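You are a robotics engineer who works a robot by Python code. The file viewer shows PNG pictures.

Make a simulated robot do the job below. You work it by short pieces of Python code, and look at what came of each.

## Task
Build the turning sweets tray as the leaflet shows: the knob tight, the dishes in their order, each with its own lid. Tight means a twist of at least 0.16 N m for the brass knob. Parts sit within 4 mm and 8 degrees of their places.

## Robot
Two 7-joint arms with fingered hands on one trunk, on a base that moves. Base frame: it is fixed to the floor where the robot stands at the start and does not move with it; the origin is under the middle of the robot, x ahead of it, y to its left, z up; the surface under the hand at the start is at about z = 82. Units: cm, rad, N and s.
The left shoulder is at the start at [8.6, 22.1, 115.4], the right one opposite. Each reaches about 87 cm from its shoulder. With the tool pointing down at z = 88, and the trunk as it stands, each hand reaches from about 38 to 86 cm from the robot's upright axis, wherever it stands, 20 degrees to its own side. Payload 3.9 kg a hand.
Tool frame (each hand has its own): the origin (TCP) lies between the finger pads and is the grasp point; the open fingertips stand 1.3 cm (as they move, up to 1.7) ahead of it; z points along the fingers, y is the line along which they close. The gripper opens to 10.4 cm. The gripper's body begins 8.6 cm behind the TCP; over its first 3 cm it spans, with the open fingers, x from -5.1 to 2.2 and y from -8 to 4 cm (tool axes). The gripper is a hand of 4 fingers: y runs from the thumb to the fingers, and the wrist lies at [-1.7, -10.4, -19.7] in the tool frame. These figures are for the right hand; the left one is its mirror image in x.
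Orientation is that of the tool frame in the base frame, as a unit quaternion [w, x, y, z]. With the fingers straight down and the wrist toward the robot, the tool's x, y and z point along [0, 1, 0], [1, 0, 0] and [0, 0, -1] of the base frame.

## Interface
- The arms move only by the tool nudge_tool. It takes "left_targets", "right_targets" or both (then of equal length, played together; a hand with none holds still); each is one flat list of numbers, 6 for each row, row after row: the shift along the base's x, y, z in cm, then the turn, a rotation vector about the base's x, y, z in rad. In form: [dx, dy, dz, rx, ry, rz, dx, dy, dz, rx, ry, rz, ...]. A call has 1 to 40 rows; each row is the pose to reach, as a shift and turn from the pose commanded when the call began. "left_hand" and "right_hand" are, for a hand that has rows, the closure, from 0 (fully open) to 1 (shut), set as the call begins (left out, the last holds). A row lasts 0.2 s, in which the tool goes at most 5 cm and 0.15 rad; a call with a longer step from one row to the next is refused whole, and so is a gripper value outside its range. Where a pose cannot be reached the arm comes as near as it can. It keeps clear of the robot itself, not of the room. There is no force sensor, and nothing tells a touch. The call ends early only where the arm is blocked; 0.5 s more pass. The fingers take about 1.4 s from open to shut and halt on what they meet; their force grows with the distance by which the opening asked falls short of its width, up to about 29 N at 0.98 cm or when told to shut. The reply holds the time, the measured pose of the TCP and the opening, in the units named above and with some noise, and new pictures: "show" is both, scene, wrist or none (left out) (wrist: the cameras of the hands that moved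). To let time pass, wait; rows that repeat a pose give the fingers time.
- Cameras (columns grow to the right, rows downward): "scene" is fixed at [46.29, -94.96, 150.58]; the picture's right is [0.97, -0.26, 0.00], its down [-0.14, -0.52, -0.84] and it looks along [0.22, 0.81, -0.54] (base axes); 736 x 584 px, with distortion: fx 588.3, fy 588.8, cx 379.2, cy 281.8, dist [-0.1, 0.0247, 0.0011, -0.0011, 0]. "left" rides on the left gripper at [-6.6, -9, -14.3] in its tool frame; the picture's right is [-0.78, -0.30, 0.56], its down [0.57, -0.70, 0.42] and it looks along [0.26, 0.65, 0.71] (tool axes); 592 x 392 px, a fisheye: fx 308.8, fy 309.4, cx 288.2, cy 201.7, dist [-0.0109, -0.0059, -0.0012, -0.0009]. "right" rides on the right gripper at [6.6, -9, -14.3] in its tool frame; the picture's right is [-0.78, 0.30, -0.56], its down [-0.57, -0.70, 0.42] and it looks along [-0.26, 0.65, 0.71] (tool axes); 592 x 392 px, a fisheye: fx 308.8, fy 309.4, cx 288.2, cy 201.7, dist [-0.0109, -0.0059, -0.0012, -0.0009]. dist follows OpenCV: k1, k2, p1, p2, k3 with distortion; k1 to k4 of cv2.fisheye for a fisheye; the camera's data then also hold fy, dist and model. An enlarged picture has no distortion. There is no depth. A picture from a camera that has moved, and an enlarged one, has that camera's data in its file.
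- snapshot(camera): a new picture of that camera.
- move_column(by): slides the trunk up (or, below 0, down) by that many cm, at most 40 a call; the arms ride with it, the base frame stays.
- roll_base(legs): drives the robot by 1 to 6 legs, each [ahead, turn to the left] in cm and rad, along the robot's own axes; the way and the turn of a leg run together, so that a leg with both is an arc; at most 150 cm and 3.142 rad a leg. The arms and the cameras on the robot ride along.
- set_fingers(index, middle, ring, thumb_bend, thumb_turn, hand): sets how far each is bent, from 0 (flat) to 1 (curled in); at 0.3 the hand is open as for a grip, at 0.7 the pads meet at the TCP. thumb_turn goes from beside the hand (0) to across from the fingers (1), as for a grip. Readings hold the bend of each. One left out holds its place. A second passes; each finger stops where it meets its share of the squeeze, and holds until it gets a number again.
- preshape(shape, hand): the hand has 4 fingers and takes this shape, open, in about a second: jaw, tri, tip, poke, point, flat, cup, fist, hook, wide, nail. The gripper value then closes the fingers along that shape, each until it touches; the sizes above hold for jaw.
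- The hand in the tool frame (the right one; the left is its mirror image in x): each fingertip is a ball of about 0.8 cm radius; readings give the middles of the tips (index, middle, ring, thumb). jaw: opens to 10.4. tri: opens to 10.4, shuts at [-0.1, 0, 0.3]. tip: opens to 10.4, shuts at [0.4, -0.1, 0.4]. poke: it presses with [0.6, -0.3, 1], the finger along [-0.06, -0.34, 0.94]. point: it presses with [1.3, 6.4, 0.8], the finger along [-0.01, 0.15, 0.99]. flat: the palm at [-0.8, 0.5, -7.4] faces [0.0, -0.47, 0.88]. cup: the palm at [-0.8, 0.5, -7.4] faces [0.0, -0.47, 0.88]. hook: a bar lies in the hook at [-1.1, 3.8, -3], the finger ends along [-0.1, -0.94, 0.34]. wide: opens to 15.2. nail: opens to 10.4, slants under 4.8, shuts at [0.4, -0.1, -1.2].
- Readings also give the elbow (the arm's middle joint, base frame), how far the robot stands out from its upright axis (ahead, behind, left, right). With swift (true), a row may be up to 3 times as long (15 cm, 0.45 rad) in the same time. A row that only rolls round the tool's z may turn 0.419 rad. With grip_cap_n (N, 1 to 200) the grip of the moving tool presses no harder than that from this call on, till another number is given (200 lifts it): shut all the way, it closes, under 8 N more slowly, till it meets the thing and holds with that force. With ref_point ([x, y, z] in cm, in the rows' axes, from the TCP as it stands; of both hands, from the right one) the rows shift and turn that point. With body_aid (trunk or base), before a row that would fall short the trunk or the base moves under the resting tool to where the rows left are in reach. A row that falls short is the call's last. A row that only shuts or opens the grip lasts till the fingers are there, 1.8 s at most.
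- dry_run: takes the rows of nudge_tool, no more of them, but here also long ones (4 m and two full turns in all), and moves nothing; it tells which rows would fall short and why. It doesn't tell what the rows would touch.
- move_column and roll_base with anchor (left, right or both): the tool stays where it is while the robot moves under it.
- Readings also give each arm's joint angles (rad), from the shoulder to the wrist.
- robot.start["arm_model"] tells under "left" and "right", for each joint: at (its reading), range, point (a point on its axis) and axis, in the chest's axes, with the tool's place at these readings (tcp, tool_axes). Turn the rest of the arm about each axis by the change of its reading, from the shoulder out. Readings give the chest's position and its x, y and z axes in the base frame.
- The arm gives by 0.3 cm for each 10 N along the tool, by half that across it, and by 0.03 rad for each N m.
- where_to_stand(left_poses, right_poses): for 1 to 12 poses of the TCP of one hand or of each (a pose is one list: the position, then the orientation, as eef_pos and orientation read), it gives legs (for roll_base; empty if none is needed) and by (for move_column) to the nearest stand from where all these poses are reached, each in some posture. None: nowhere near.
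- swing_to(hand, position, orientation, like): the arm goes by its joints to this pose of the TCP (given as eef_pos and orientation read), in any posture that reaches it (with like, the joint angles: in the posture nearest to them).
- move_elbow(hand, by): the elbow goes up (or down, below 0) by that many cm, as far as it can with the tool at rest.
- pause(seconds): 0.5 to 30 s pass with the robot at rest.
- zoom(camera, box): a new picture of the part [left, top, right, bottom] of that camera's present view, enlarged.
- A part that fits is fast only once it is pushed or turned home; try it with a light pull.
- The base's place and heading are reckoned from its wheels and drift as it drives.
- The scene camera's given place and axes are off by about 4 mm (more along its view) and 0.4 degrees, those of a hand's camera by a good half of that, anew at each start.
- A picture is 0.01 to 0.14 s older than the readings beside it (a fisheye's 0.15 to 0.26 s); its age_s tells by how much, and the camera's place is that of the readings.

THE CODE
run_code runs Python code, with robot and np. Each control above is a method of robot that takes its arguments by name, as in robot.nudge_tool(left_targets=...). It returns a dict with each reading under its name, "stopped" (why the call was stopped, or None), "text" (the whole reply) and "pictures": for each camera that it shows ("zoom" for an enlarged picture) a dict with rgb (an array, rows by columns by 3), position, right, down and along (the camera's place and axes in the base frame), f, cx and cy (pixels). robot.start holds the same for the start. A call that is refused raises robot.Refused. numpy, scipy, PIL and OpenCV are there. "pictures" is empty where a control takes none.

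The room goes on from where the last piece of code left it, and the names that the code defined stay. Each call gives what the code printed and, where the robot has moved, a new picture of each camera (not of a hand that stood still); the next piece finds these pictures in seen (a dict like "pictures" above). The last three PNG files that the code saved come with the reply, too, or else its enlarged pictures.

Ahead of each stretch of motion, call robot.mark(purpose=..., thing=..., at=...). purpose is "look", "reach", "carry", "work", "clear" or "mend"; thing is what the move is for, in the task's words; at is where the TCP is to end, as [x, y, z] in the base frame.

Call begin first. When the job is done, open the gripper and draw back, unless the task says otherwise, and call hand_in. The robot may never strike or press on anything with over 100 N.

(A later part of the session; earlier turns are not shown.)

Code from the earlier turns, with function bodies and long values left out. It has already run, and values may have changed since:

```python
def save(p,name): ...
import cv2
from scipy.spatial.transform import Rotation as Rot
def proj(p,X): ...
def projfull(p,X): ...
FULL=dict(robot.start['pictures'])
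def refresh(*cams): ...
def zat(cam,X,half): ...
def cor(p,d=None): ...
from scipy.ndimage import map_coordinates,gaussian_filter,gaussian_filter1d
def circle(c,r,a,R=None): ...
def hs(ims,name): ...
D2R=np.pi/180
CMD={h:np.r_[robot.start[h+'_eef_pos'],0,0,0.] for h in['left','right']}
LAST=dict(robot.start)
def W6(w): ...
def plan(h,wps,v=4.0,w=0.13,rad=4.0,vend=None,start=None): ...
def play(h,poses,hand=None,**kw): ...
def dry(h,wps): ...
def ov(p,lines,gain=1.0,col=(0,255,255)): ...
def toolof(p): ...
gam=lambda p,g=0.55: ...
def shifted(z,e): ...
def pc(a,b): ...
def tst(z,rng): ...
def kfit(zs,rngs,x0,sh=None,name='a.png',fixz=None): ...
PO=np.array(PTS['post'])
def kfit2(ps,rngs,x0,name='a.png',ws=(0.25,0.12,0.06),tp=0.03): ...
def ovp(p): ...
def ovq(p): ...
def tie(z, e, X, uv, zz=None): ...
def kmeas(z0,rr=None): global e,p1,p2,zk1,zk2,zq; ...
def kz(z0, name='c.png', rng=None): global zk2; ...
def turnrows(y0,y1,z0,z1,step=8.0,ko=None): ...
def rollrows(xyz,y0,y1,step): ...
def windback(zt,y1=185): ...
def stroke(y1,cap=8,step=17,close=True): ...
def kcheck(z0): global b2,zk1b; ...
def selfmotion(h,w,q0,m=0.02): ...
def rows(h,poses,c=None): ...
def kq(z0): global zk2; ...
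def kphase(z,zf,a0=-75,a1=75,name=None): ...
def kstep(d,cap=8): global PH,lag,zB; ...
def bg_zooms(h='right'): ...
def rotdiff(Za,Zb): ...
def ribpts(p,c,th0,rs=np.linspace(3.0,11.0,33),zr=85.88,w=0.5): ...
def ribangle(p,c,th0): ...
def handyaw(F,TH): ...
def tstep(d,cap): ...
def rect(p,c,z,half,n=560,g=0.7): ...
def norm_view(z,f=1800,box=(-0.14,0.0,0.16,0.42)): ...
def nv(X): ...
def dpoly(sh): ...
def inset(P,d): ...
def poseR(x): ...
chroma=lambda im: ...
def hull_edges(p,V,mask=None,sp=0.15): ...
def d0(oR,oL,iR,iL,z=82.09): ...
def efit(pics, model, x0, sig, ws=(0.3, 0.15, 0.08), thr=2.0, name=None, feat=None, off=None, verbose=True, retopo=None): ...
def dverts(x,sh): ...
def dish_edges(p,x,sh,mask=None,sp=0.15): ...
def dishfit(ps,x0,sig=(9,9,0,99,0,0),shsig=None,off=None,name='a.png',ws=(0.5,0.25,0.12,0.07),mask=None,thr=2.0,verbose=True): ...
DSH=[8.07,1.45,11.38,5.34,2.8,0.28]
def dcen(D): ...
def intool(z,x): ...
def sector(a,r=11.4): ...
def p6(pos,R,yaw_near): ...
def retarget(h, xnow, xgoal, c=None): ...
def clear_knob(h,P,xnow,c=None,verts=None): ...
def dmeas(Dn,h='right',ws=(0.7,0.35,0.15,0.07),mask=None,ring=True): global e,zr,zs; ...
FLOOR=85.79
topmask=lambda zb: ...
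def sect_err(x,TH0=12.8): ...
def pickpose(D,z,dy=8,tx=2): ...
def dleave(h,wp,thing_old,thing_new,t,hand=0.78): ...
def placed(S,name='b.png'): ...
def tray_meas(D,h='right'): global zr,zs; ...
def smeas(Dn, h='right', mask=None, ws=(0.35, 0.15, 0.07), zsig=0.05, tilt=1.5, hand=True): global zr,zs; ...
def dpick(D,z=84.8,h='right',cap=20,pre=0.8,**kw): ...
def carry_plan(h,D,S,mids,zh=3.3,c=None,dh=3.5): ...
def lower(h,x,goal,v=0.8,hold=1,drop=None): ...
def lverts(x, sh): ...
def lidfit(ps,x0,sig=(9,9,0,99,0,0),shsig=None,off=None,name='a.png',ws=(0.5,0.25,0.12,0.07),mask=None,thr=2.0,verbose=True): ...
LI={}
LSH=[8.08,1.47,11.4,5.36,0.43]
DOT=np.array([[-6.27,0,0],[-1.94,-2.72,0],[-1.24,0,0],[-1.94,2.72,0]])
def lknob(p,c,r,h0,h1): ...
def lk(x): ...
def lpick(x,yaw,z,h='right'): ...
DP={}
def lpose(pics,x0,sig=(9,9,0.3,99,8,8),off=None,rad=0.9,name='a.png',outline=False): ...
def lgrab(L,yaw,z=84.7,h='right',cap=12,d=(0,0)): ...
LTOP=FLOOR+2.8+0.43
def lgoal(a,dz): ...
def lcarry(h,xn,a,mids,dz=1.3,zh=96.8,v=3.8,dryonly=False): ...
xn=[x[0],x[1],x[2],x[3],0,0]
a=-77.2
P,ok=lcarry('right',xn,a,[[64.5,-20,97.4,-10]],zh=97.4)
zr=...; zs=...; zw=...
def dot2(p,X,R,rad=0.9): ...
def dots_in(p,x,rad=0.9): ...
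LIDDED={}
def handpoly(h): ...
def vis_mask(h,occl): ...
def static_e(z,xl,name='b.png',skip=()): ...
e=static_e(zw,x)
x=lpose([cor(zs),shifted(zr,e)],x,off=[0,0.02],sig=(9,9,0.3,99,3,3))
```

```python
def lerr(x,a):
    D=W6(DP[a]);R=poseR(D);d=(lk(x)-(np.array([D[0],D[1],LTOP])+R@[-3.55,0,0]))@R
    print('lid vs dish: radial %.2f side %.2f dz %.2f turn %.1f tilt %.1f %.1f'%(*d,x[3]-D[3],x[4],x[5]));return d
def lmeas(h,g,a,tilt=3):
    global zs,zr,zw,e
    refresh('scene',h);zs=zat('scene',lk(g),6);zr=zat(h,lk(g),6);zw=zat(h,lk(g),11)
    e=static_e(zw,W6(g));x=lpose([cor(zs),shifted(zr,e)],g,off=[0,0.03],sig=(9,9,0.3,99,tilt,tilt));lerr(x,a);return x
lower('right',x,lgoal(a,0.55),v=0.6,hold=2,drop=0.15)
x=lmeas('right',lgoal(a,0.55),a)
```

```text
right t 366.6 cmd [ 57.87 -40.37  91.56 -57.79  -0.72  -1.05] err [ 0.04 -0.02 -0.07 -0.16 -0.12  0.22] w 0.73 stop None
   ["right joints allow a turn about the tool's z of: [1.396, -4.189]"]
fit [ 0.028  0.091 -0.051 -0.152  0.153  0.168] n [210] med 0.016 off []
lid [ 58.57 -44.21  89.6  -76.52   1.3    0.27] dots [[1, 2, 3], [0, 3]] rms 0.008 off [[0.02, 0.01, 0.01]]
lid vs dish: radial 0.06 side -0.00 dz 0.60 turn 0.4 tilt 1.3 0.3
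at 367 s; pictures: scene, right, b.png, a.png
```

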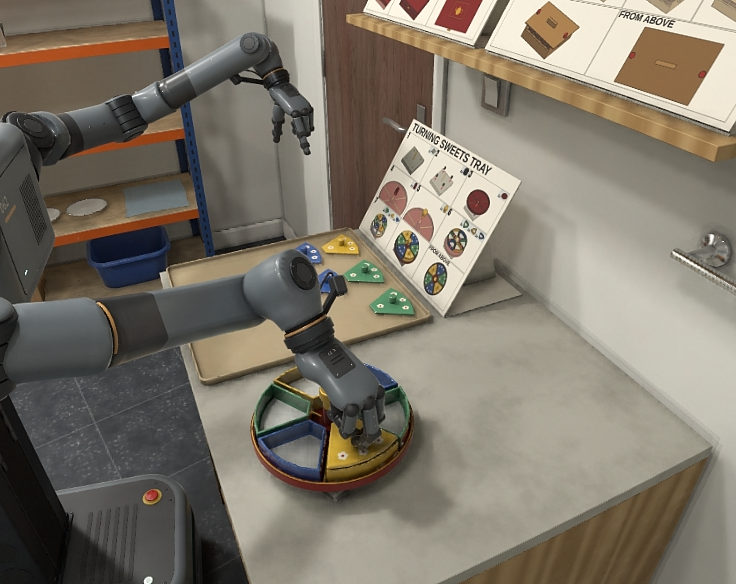

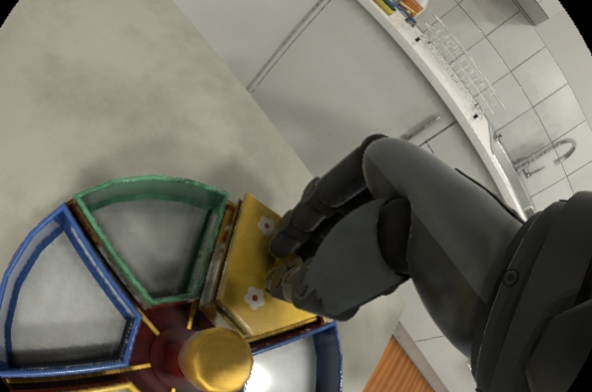

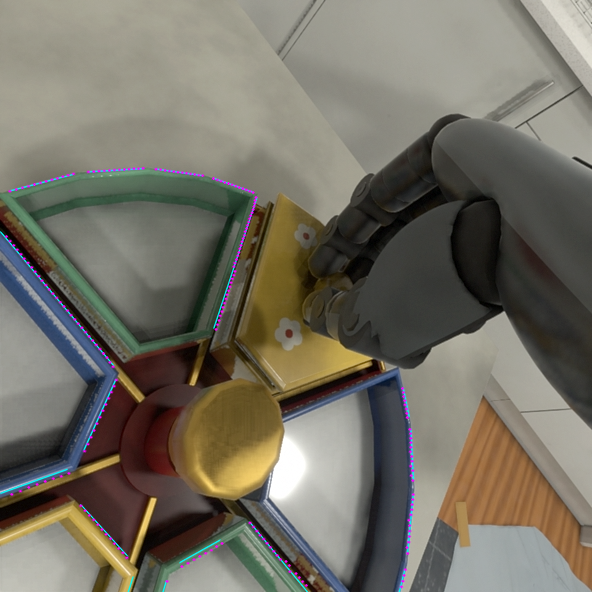

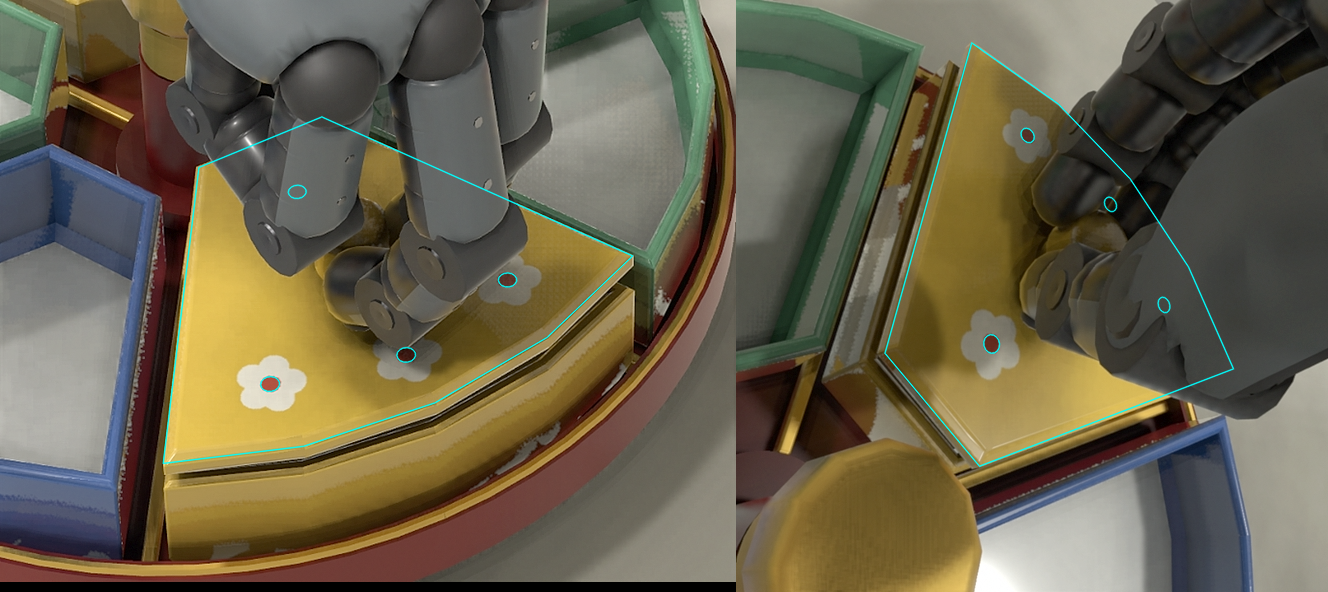

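```python
g=lgoal(a,-0.15);xx=x.copy();xx[4]*=0.6
lower('right',xx,g,v=0.35,hold=2)
x=lmeas('right',lgoal(a,0),a)
zj=zat('scene',[DP[a][0],DP[a][1],88.4],5);hs([gam(zj,0.7)],'c.png')
```

```text
right t 368.1 cmd [ 57.89 -40.3   90.81 -58.23  -0.72  -1.87] err [ 0.02  0.02  0.06  0.17 -0.    0.24] w 0.73 stop None
   ["right joints allow a turn about the tool's z of: [1.396, -4.189]"]
fit [-0.06   0.107 -0.089 -0.072  0.1    0.194] n [205] med 0.018 off []
lid [ 58.54 -44.16  89.1  -75.77  -0.41  -1.22] dots [[1, 2, 3], [0, 3]] rms 0.007 off [[0.05, -0.02, -0.0]]
lid vs dish: radial 0.01 side -0.07 dz 0.00 turn 1.2 tilt -0.4 -1.2
at 368 s; pictures: scene, right, b.png, a.png, c.png
```

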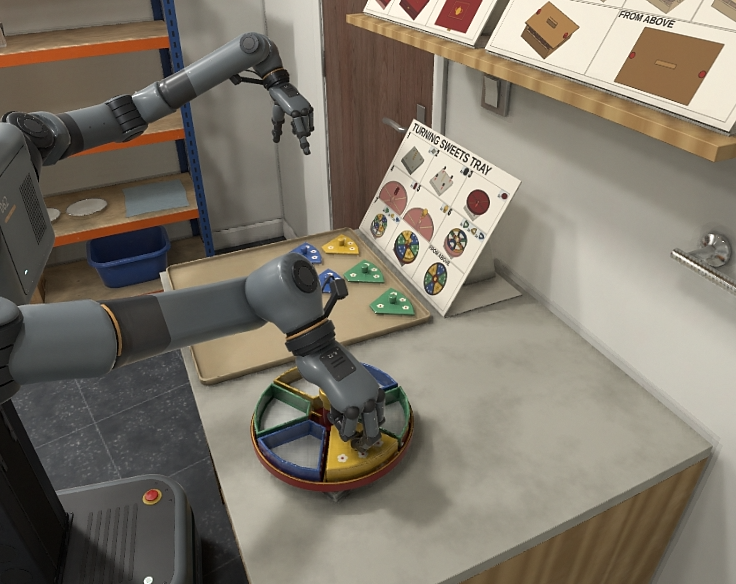

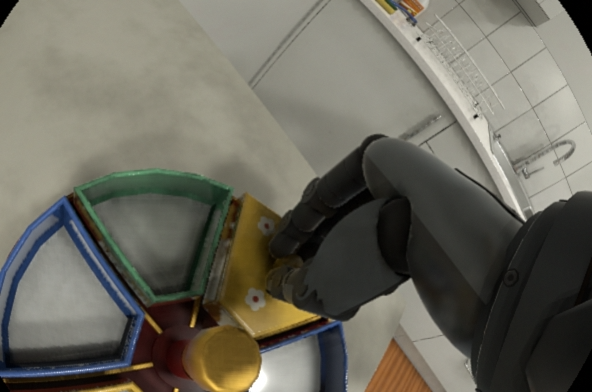

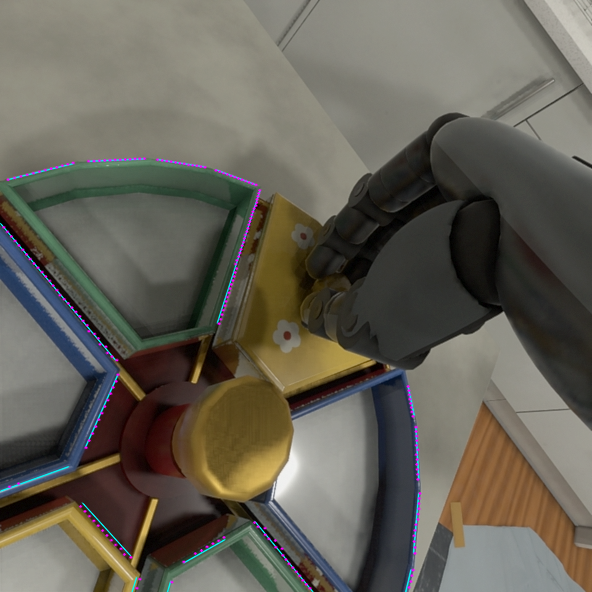

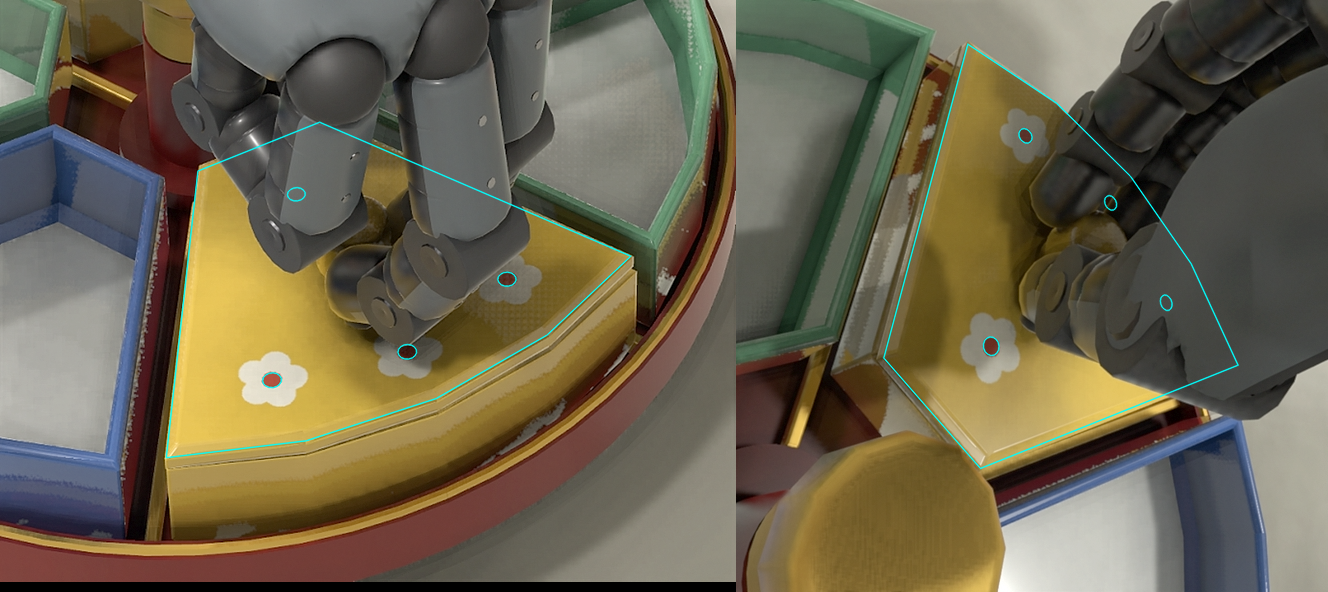

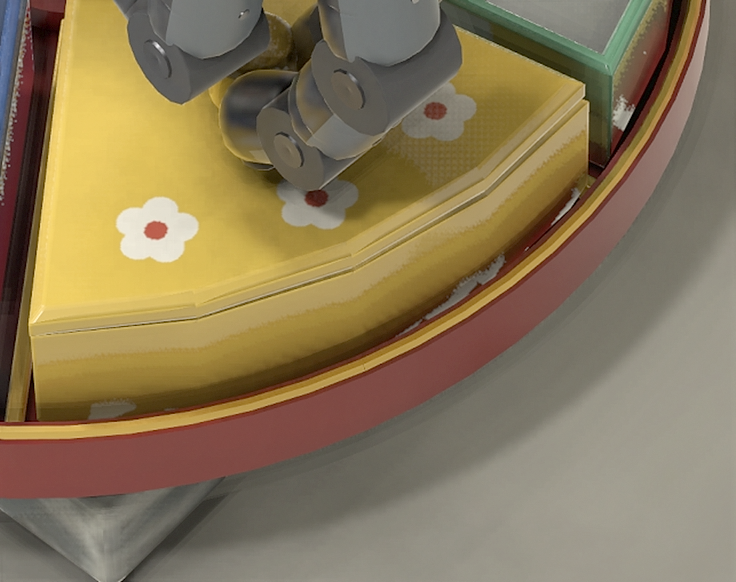

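```python
def joint_pts(a):
    D=W6(DP[a]);P=dpoly(DSH);return np.c_[P,np.full(7,2.8)]@poseR(D).T+D[:3]
J=joint_pts(a)
j0=[zat('scene',J[1],1.6),zat('scene',J[5],1.6),zat('right',J[6],1.5),zat('right',J[0],1.5)]
hs([gam(z,0.7) for z in j0[:2]],'a.png');hs([gam(z,0.6) for z in j0[2:]],'b.png')
```

```text
at 368 s; pictures: a.png, b.png
```

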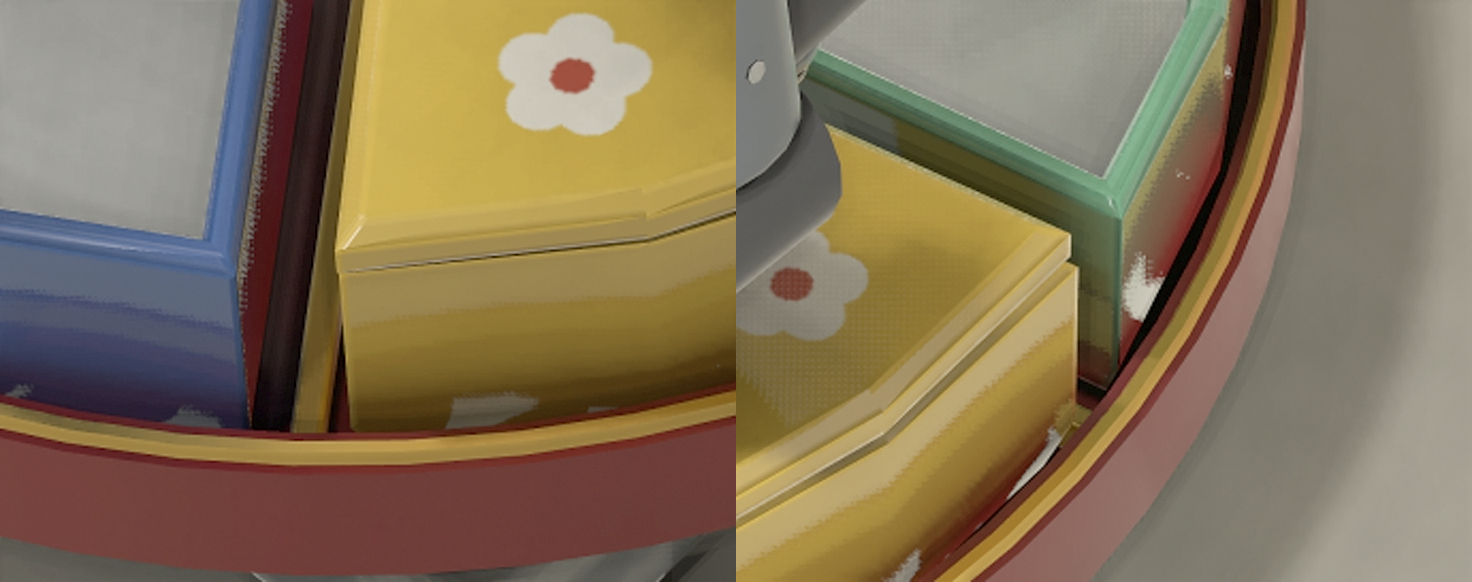

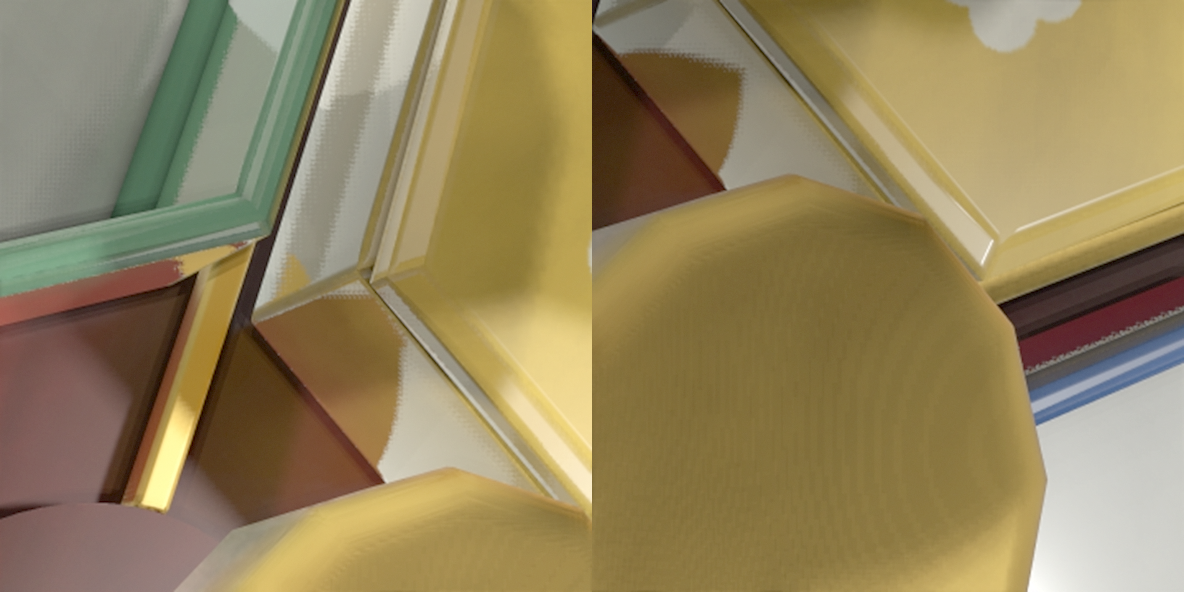

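```python
c=CMD['right'].copy();G=retarget('right',x,lgoal(a,0));print(G.round(2),c.round(2))
G[4:]=c[4:]+0.8*(G[4:]-c[4:]);zn=90.92
robot.mark(purpose='work',thing='yellow lid',at=[G[0],G[1],90.2])
play('right',[[G[0],G[1],z,*G[3:]] for z in (90.65,90.4,90.2,90.2,90.2)],hand=1.0,grip_cap_n=24)
x=lmeas('right',lgoal(a,0),a)
j1=[zat('scene',J[1],1.6),zat('scene',J[5],1.6)];hs([gam(z,0.7) for z in j1],'c.png')
```

```text
[ 57.95 -40.32  90.81 -59.41   0.32  -1.12] [ 57.89 -40.3   90.81 -58.23  -0.72  -1.87]
right t 369.2 cmd [ 57.95 -40.32  90.2  -59.41   0.11  -1.27] err [ 0.04 -0.08  0.56 -0.32 -0.42  0.23] w 0.69 stop None
   ["right joints allow a turn about the tool's z of: [1.396, -4.189]"]
fit [-0.029  0.077 -0.141 -0.078  0.068 -0.198] n [193] med 0.017 off []
lid [ 58.55 -44.18  89.11 -75.82  -0.58  -1.65] dots [[1, 3], [0, 3]] rms 0.005 off [[0.05, -0.01, 0.0]]
lid vs dish: radial 0.02 side -0.06 dz -0.01 turn 1.1 tilt -0.6 -1.6
at 369 s; pictures: scene, b.png, a.png, c.png
```

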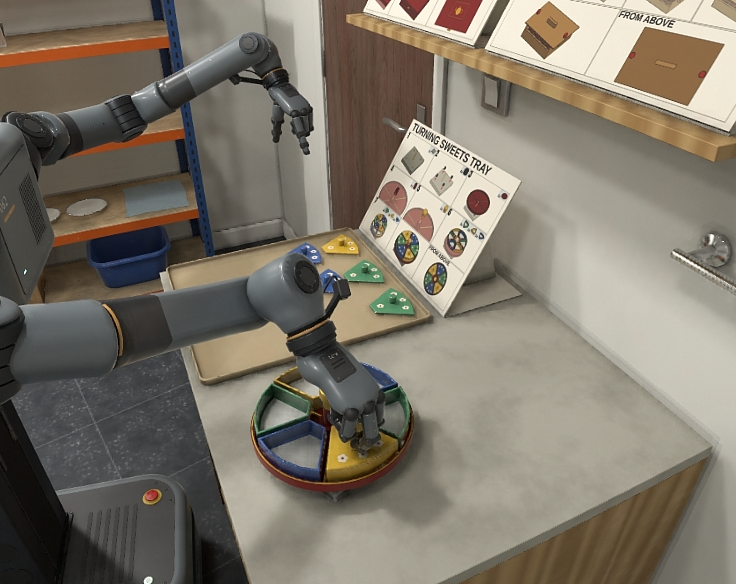

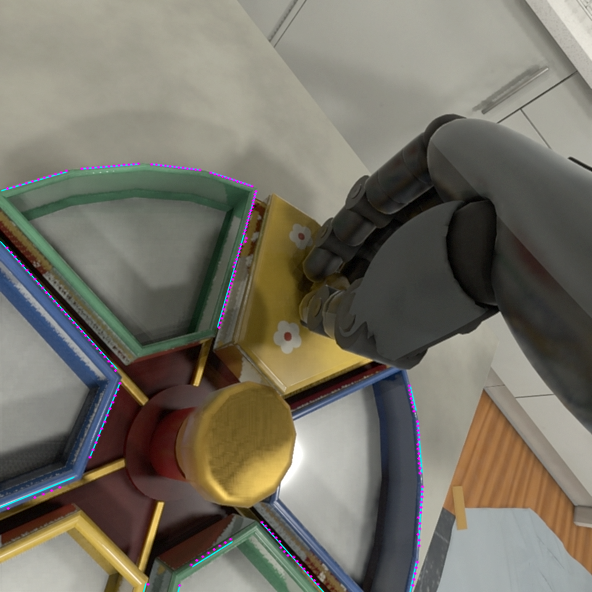

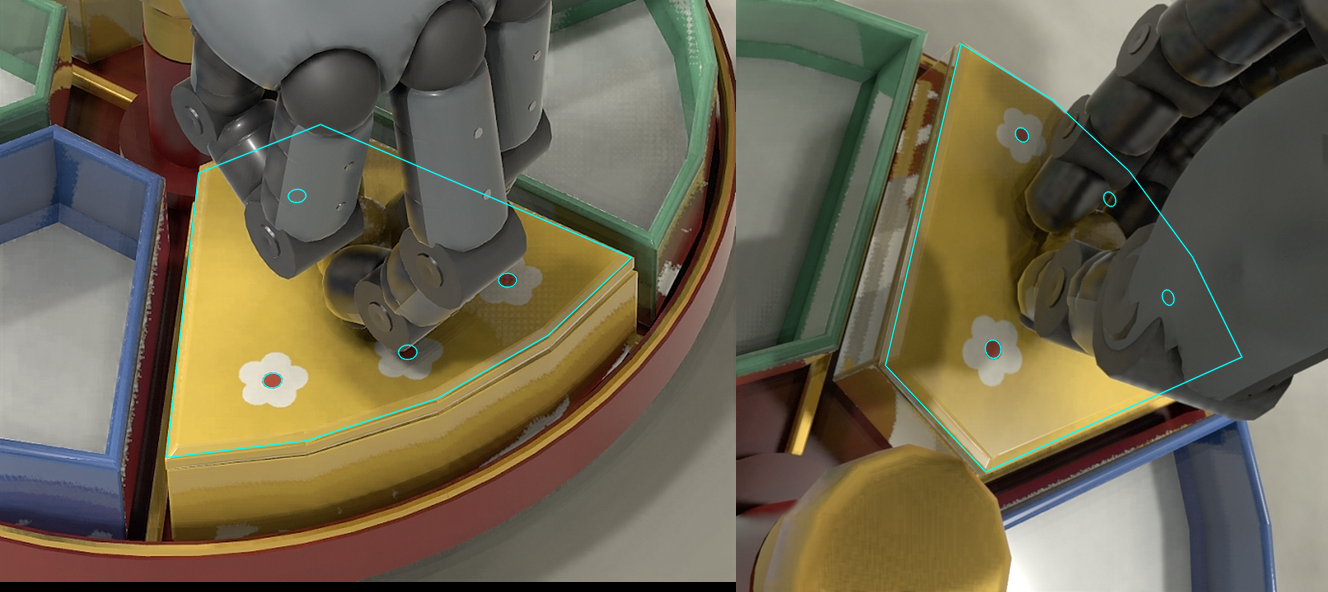

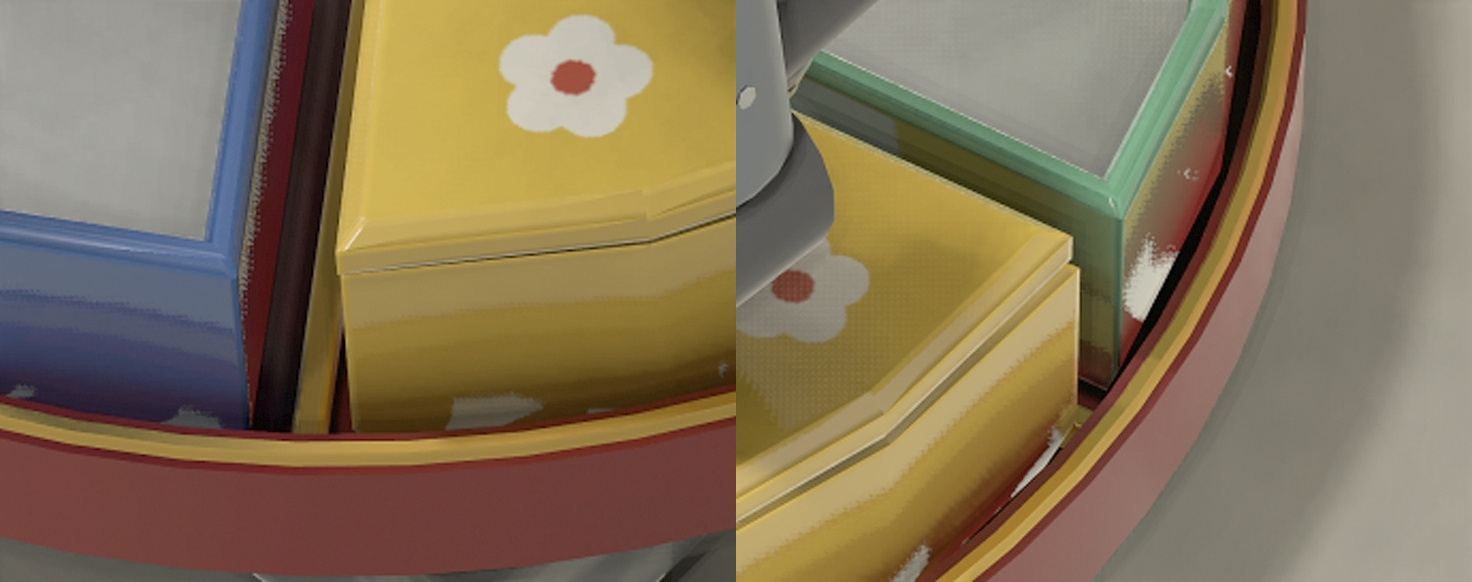

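```python
play('right',[[G[0],G[1],z,*G[3:]] for z in (90.55,90.85,91.0,91.08,91.08,91.08)],hand=1.0,grip_cap_n=8)
refresh('scene','right')
j2=[zat('scene',J[1],1.6),zat('scene',J[5],1.6)];hs([gam(z,0.7) for z in j2],'c.png')
```

```text
right t 370.7 cmd [ 57.95 -40.32  91.08 -59.41   0.11  -1.27] err [ 0.02  0.02  0.05 -0.21 -0.14  0.07] w 0.72 stop None
   ["right joints allow a turn about the tool's z of: [1.396, -4.189]"]
at 371 s; pictures: scene, right, c.png
```

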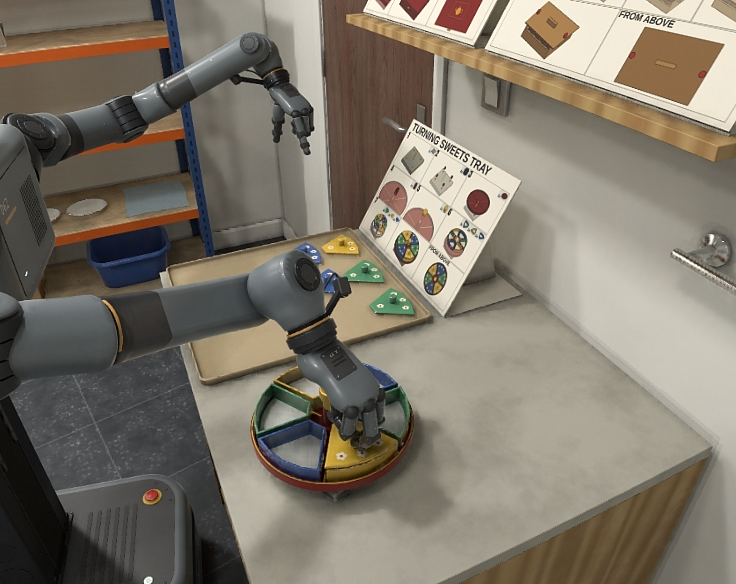

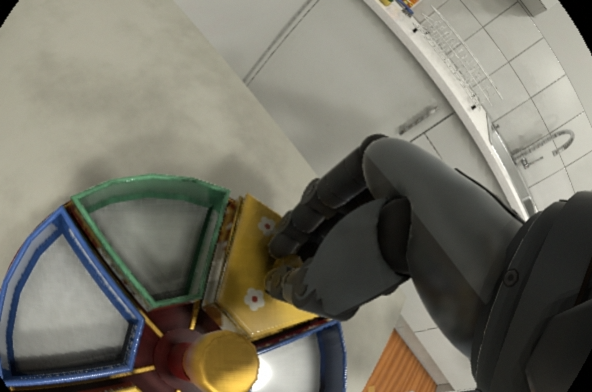

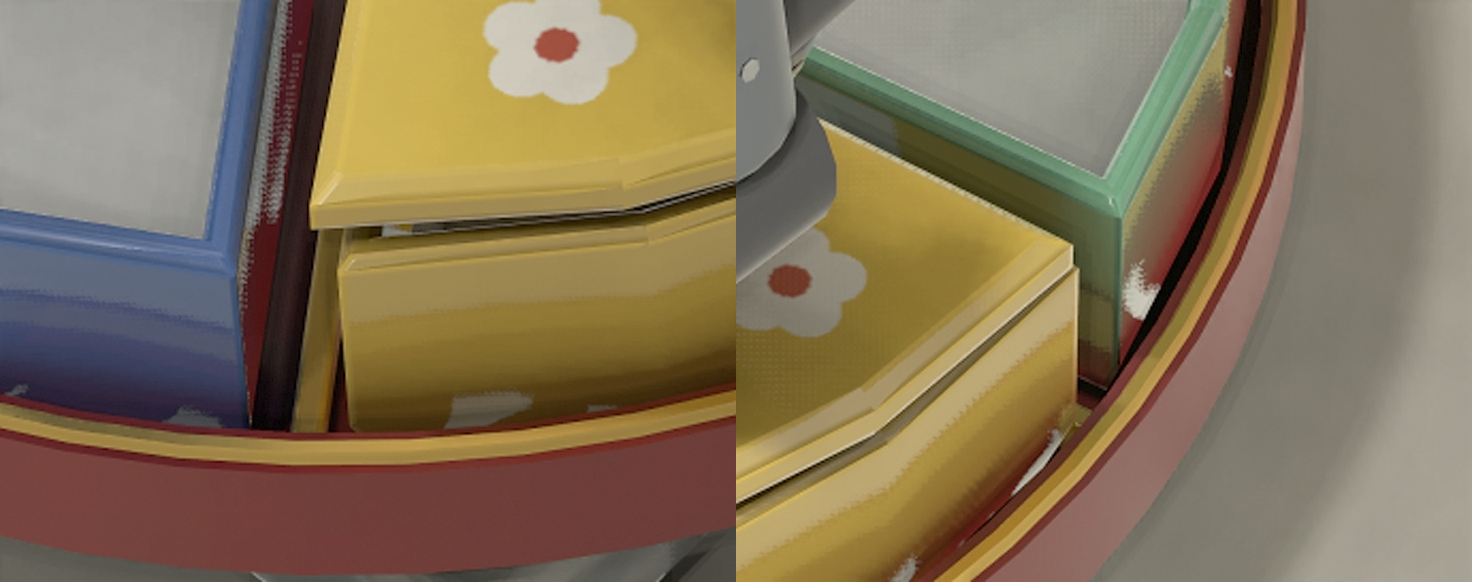

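```python
x=lmeas('right',lgoal(a,0.3),a)
xo=lidfit([cor(zs),shifted(zr,e)],x,sig=(9,9,9,99,9,9),off=[0,0.05],ws=(0.12,0.07),name='c.png');lerr(xo,a)
```

```text
fit [-0.038  0.084 -0.02  -0.127  0.143  0.047] n [196] med 0.017 off []
lid [ 58.36 -44.21  89.37 -78.63  -1.5   -1.33] dots [[1, 2, 3], [0, 3]] rms 0.005 off [[0.03, -0.01, -0.0]]
lid vs dish: radial 0.01 side -0.07 dz 0.27 turn -1.7 tilt -1.5 -1.3
fit [ 58.315 -44.225  89.237 -79.113  -1.442   0.069   8.08    1.47   11.4     5.36    0.43 ] n [145, 108] med 0.007 off [[-0.03, -0.06]]
lid vs dish: radial 0.02 side -0.09 dz 0.22 turn -2.1 tilt -1.4 0.1
at 371 s; pictures: b.png, a.png, c.png
```

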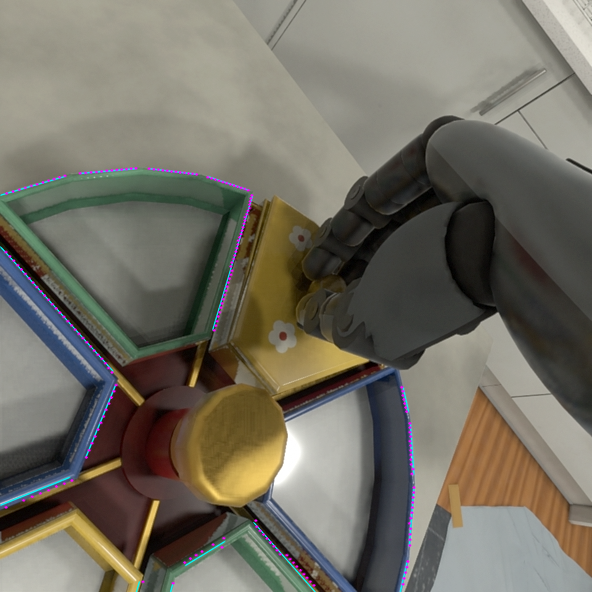

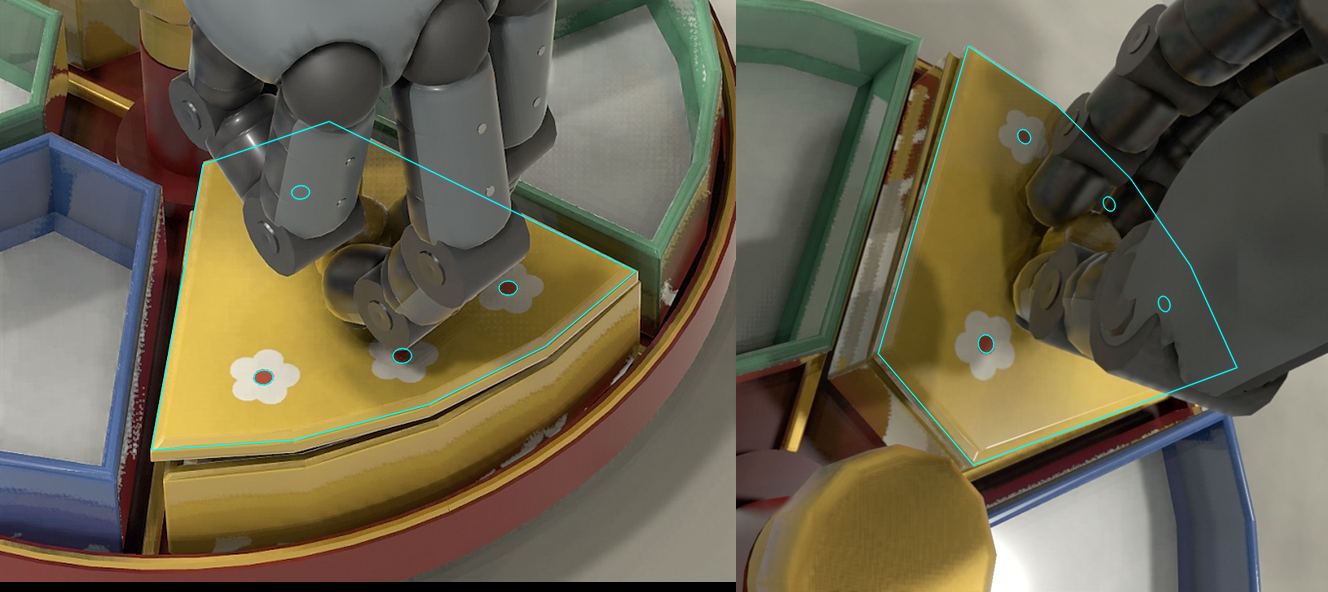

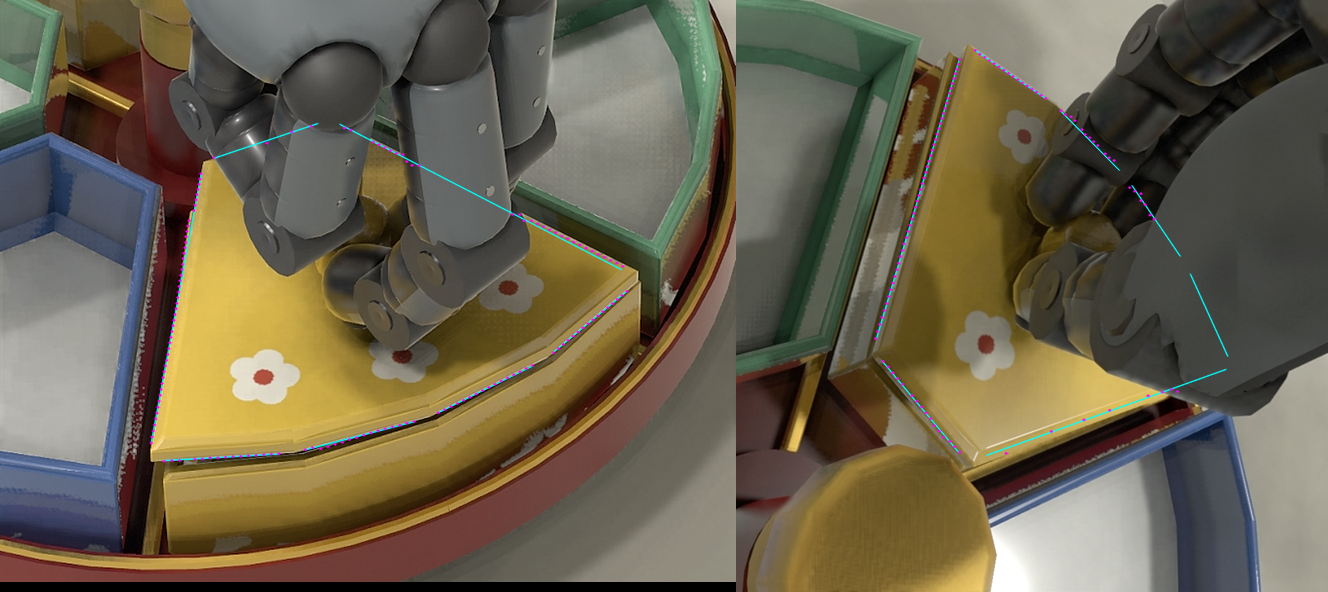

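```python
xx=np.array([58.34,-44.22,89.27,-78.9,-1.0,0.0]);g=lgoal(a,-0.15)
robot.mark(purpose='carry',thing='yellow lid',at=[57.95,-40.3,90.8])
lower('right',xx,g,v=0.3,hold=2,drop=0.02)
x=lmeas('right',lgoal(a,0),a,tilt=0.5)
j2=[zat('scene',J[1],1.6),zat('scene',J[5],1.6)];hs([gam(z,0.7) for z in j2],'c.png')
```

```text
right t 372.0 cmd [ 57.98 -40.28  90.69 -57.48  -0.22  -0.32] err [-0.02 -0.04  0.31  0.25  0.1  -0.07] w 0.72 stop None
   ["right joints allow a turn about the tool's z of: [1.571, -4.189]"]
fit [-0.123  0.135  0.112 -0.064 -0.13   0.103] n [205] med 0.027 off []
lid [ 58.56 -44.11  89.05 -76.22  -0.19  -0.91] dots [[1, 2, 3], [0, 3]] rms 0.019 off [[0.11, -0.05, -0.02]]
lid vs dish: radial -0.04 side -0.00 dz -0.03 turn 0.7 tilt -0.2 -0.9
at 372 s; pictures: scene, b.png, a.png, c.png
```

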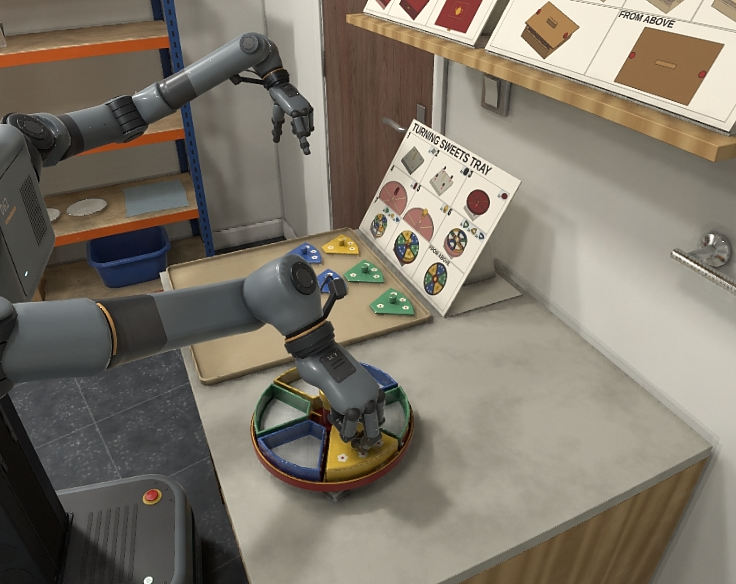

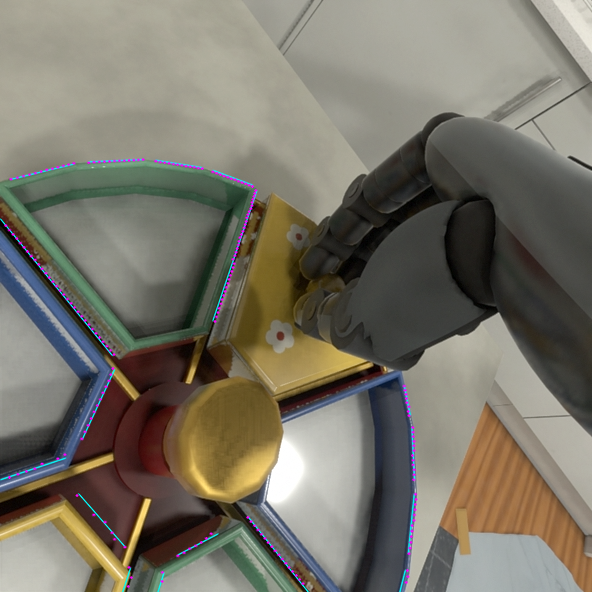

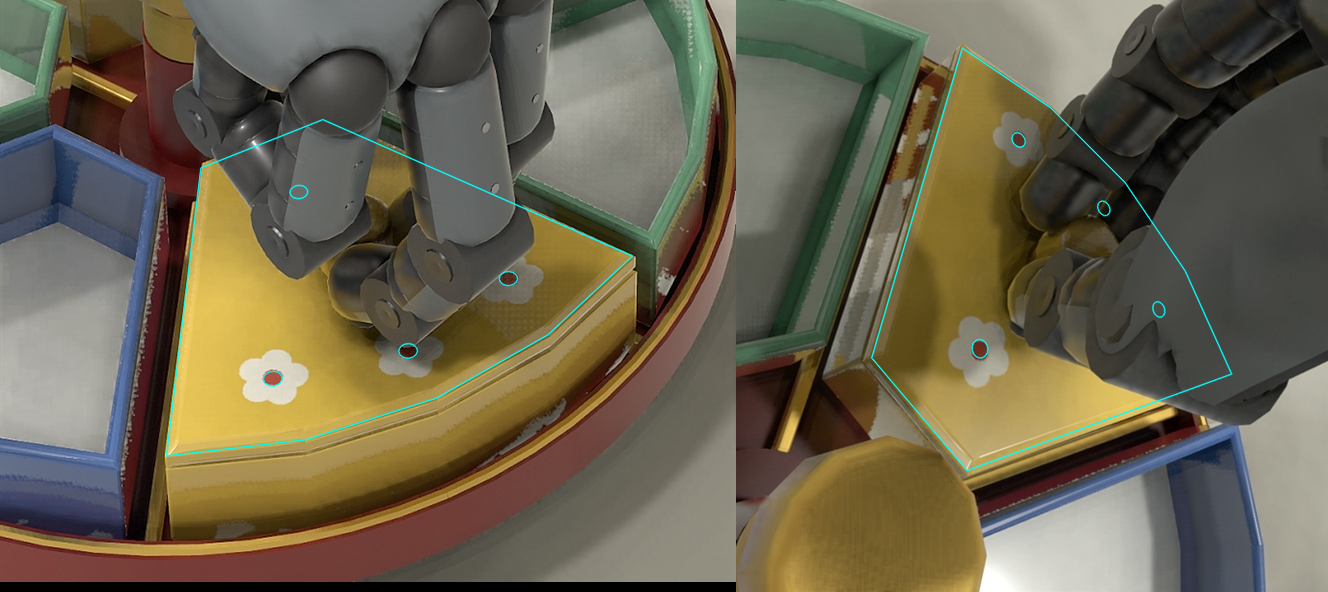

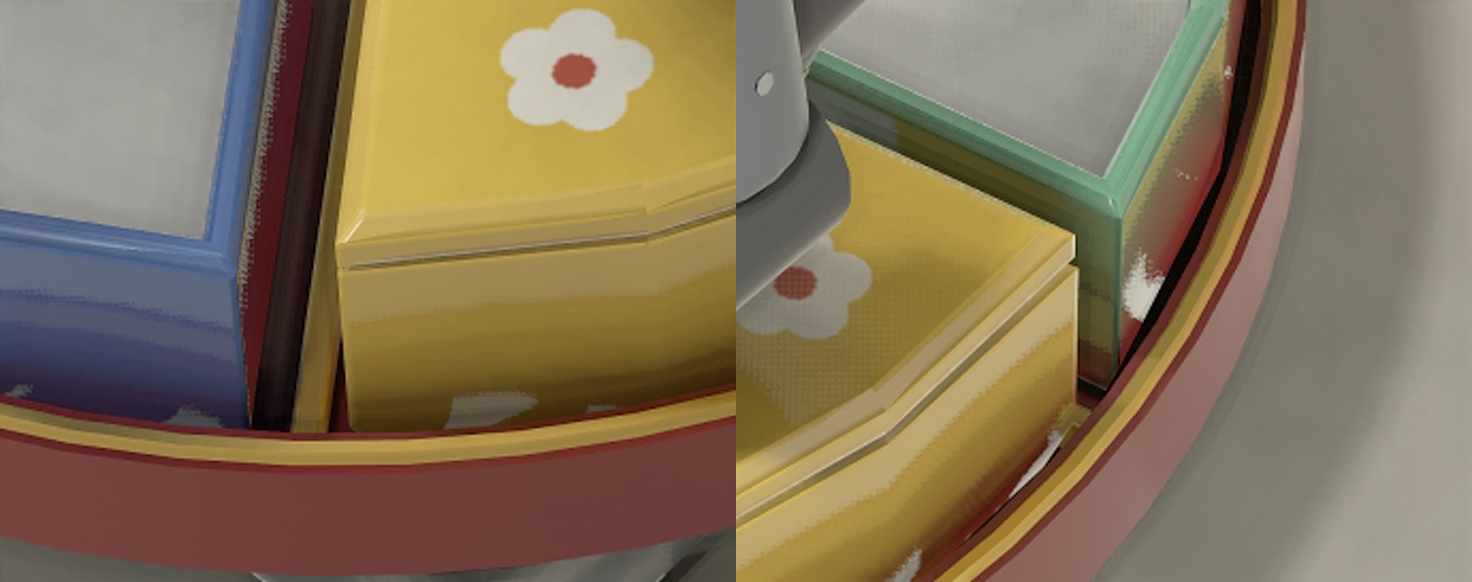

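```python
c=CMD['right'].copy();robot.mark(purpose='work',thing='yellow lid',at=[c[0],c[1],89.8])
play('right',[[c[0],c[1],z,*c[3:]] for z in (90.4,90.05,89.75,89.7,89.7,89.7)],hand=1.0,grip_cap_n=28)
refresh('scene','right')
j3=[zat('scene',J[1],1.6),zat('scene',J[5],1.6)];hs([gam(z,0.7) for z in j3],'c.png');print(LAST['right_fingertips'])
```

```text
right t 373.3 cmd [ 57.98 -40.28  89.7  -57.48  -0.22  -0.32] err [-0.    0.05  1.04  0.22 -0.47  0.24] w 0.53 stop None
   ["right joints allow a turn about the tool's z of: [1.396, -1.222]"]
[[0.75, 0.67, 0.28], [-1.16, 0.96, 0.29], [-2.95, -0.42, -6.37], [0.04, -1.18, 0.15]]
at 373 s; pictures: scene, c.png
```

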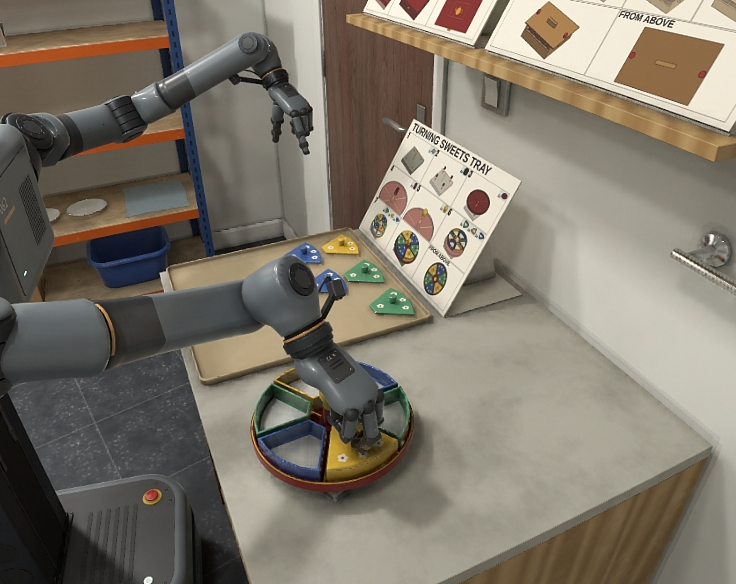

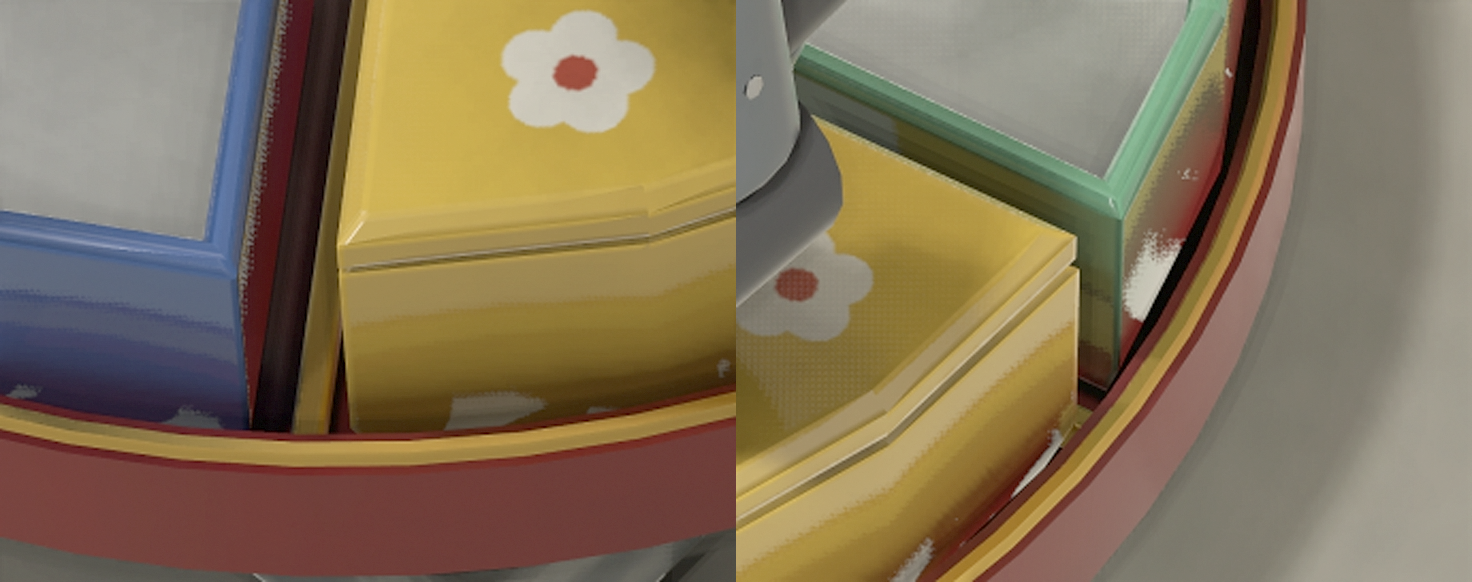

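```python
c=CMD['right'].copy();robot.mark(purpose='clear',thing='yellow lid',at=[c[0],c[1],96.5])
play('right',[[c[0],c[1],z,*c[3:]] for z in (90.3,90.75,90.85)],grip_cap_n=10)
L=LI['B1'];YW=60;t=lpick(L,YW,87.8);c=CMD['right'].copy();c[2]+=0.05;CMD0=c
wp=[[c[0],c[1],96.8,c[3],0,0],[61,-18,96.5,-5,0,0],[t[0],t[1]-2,91,t[3]-3,0,0],t]
dry('right',wp+[lpick(L,YW,84.7)])
def lcheck(a,name='b.png'):
    zs=zat('scene',lk(lgoal(a,0)),6);x=lpose([cor(zs)],lgoal(a,0),sig=(9,9,0,99,0,0),name=name);lerr(x,a);LIDDED[a]=x;return x
def lview(L,h='right'):
    global zs,zr
    zs=zat('scene',lk(L),5.5);zr=zat(h,lk(L),5.5)
    xs=lpose([cor(zs)],L,sig=(9,9,0,99,0,0),name=None);xh=lpose([cor(zr)],L,sig=(9,9,0,99,0,0),name=None)
    pos,R=toolof(zr);print('knob - tcp (hand cam)',(lk(xh)-pos).round(2),'(scene/cmd)',(lk(xs)-CMD[h][:3]).round(2))
    hs([ov(cor(z),[np.vstack([lverts(W6(L),LSH)[14:21],lverts(W6(L),LSH)[14:15]])]+lknob(cor(z),lk(L),0.785,0.48,1.68)) for z in (zs,zr)],'a.png');return xs
dleave('right',wp,'yellow lid','blue lid',lpick(L,YW,84.7),hand=0.7)
refresh('scene','right');lcheck(-77.2);xs=lview(L)
```

```text
right t 374.4 cmd [ 57.98 -40.28  90.85 -57.48  -0.22  -0.32] err [-0.11 -0.09  0.06  0.25  0.24 -0.15] w 0.66 stop None
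   ["right joints allow a turn about the tool's z of: [1.571, -4.189]"]
[np.float64(63.17100664704628), np.float64(10.292561501507041), 84.7, 60, 0, 0] every row is in reach
right t 375.9 cmd [ 57.98 -40.28  90.85 -57.48  -0.22  -0.32] err [-0.11  0.03  0.09  0.25  0.1  -0.07] w 3.21 stop None
   ["right joints allow a turn about the tool's z of: [1.571, -4.189]"]
19
right t 380.1 cmd [63.17 10.29 87.8  60.    0.    0.  ] err [ 0.03 -0.    0.11 -0.02 -0.08  0.14] w 3.21 stop None
   ["right joints allow a turn about the tool's z of: [2.094, -0.873]"]
lid [ 58.43 -44.14  89.02 -77.1    0.     0.  ] dots [[0, 1, 2, 3]] rms 0.002 off []
lid vs dish: radial -0.04 side -0.09 dz 0.00 turn -0.1 tilt 0.0 0.0
lid [66.86 10.84 82.89  9.94  0.    0.  ] dots [[0, 1, 2]] rms 0.002 off []
lid [66.74 10.76 82.89  9.9   0.    0.  ] dots [[0, 2, 3]] rms 0.007 off []
knob - tcp (hand cam) [ 0.12 -0.21 -4.99] (scene/cmd) [ 0.2  -0.07 -4.91]
at 380 s; pictures: scene, right, b.png, a.png
```

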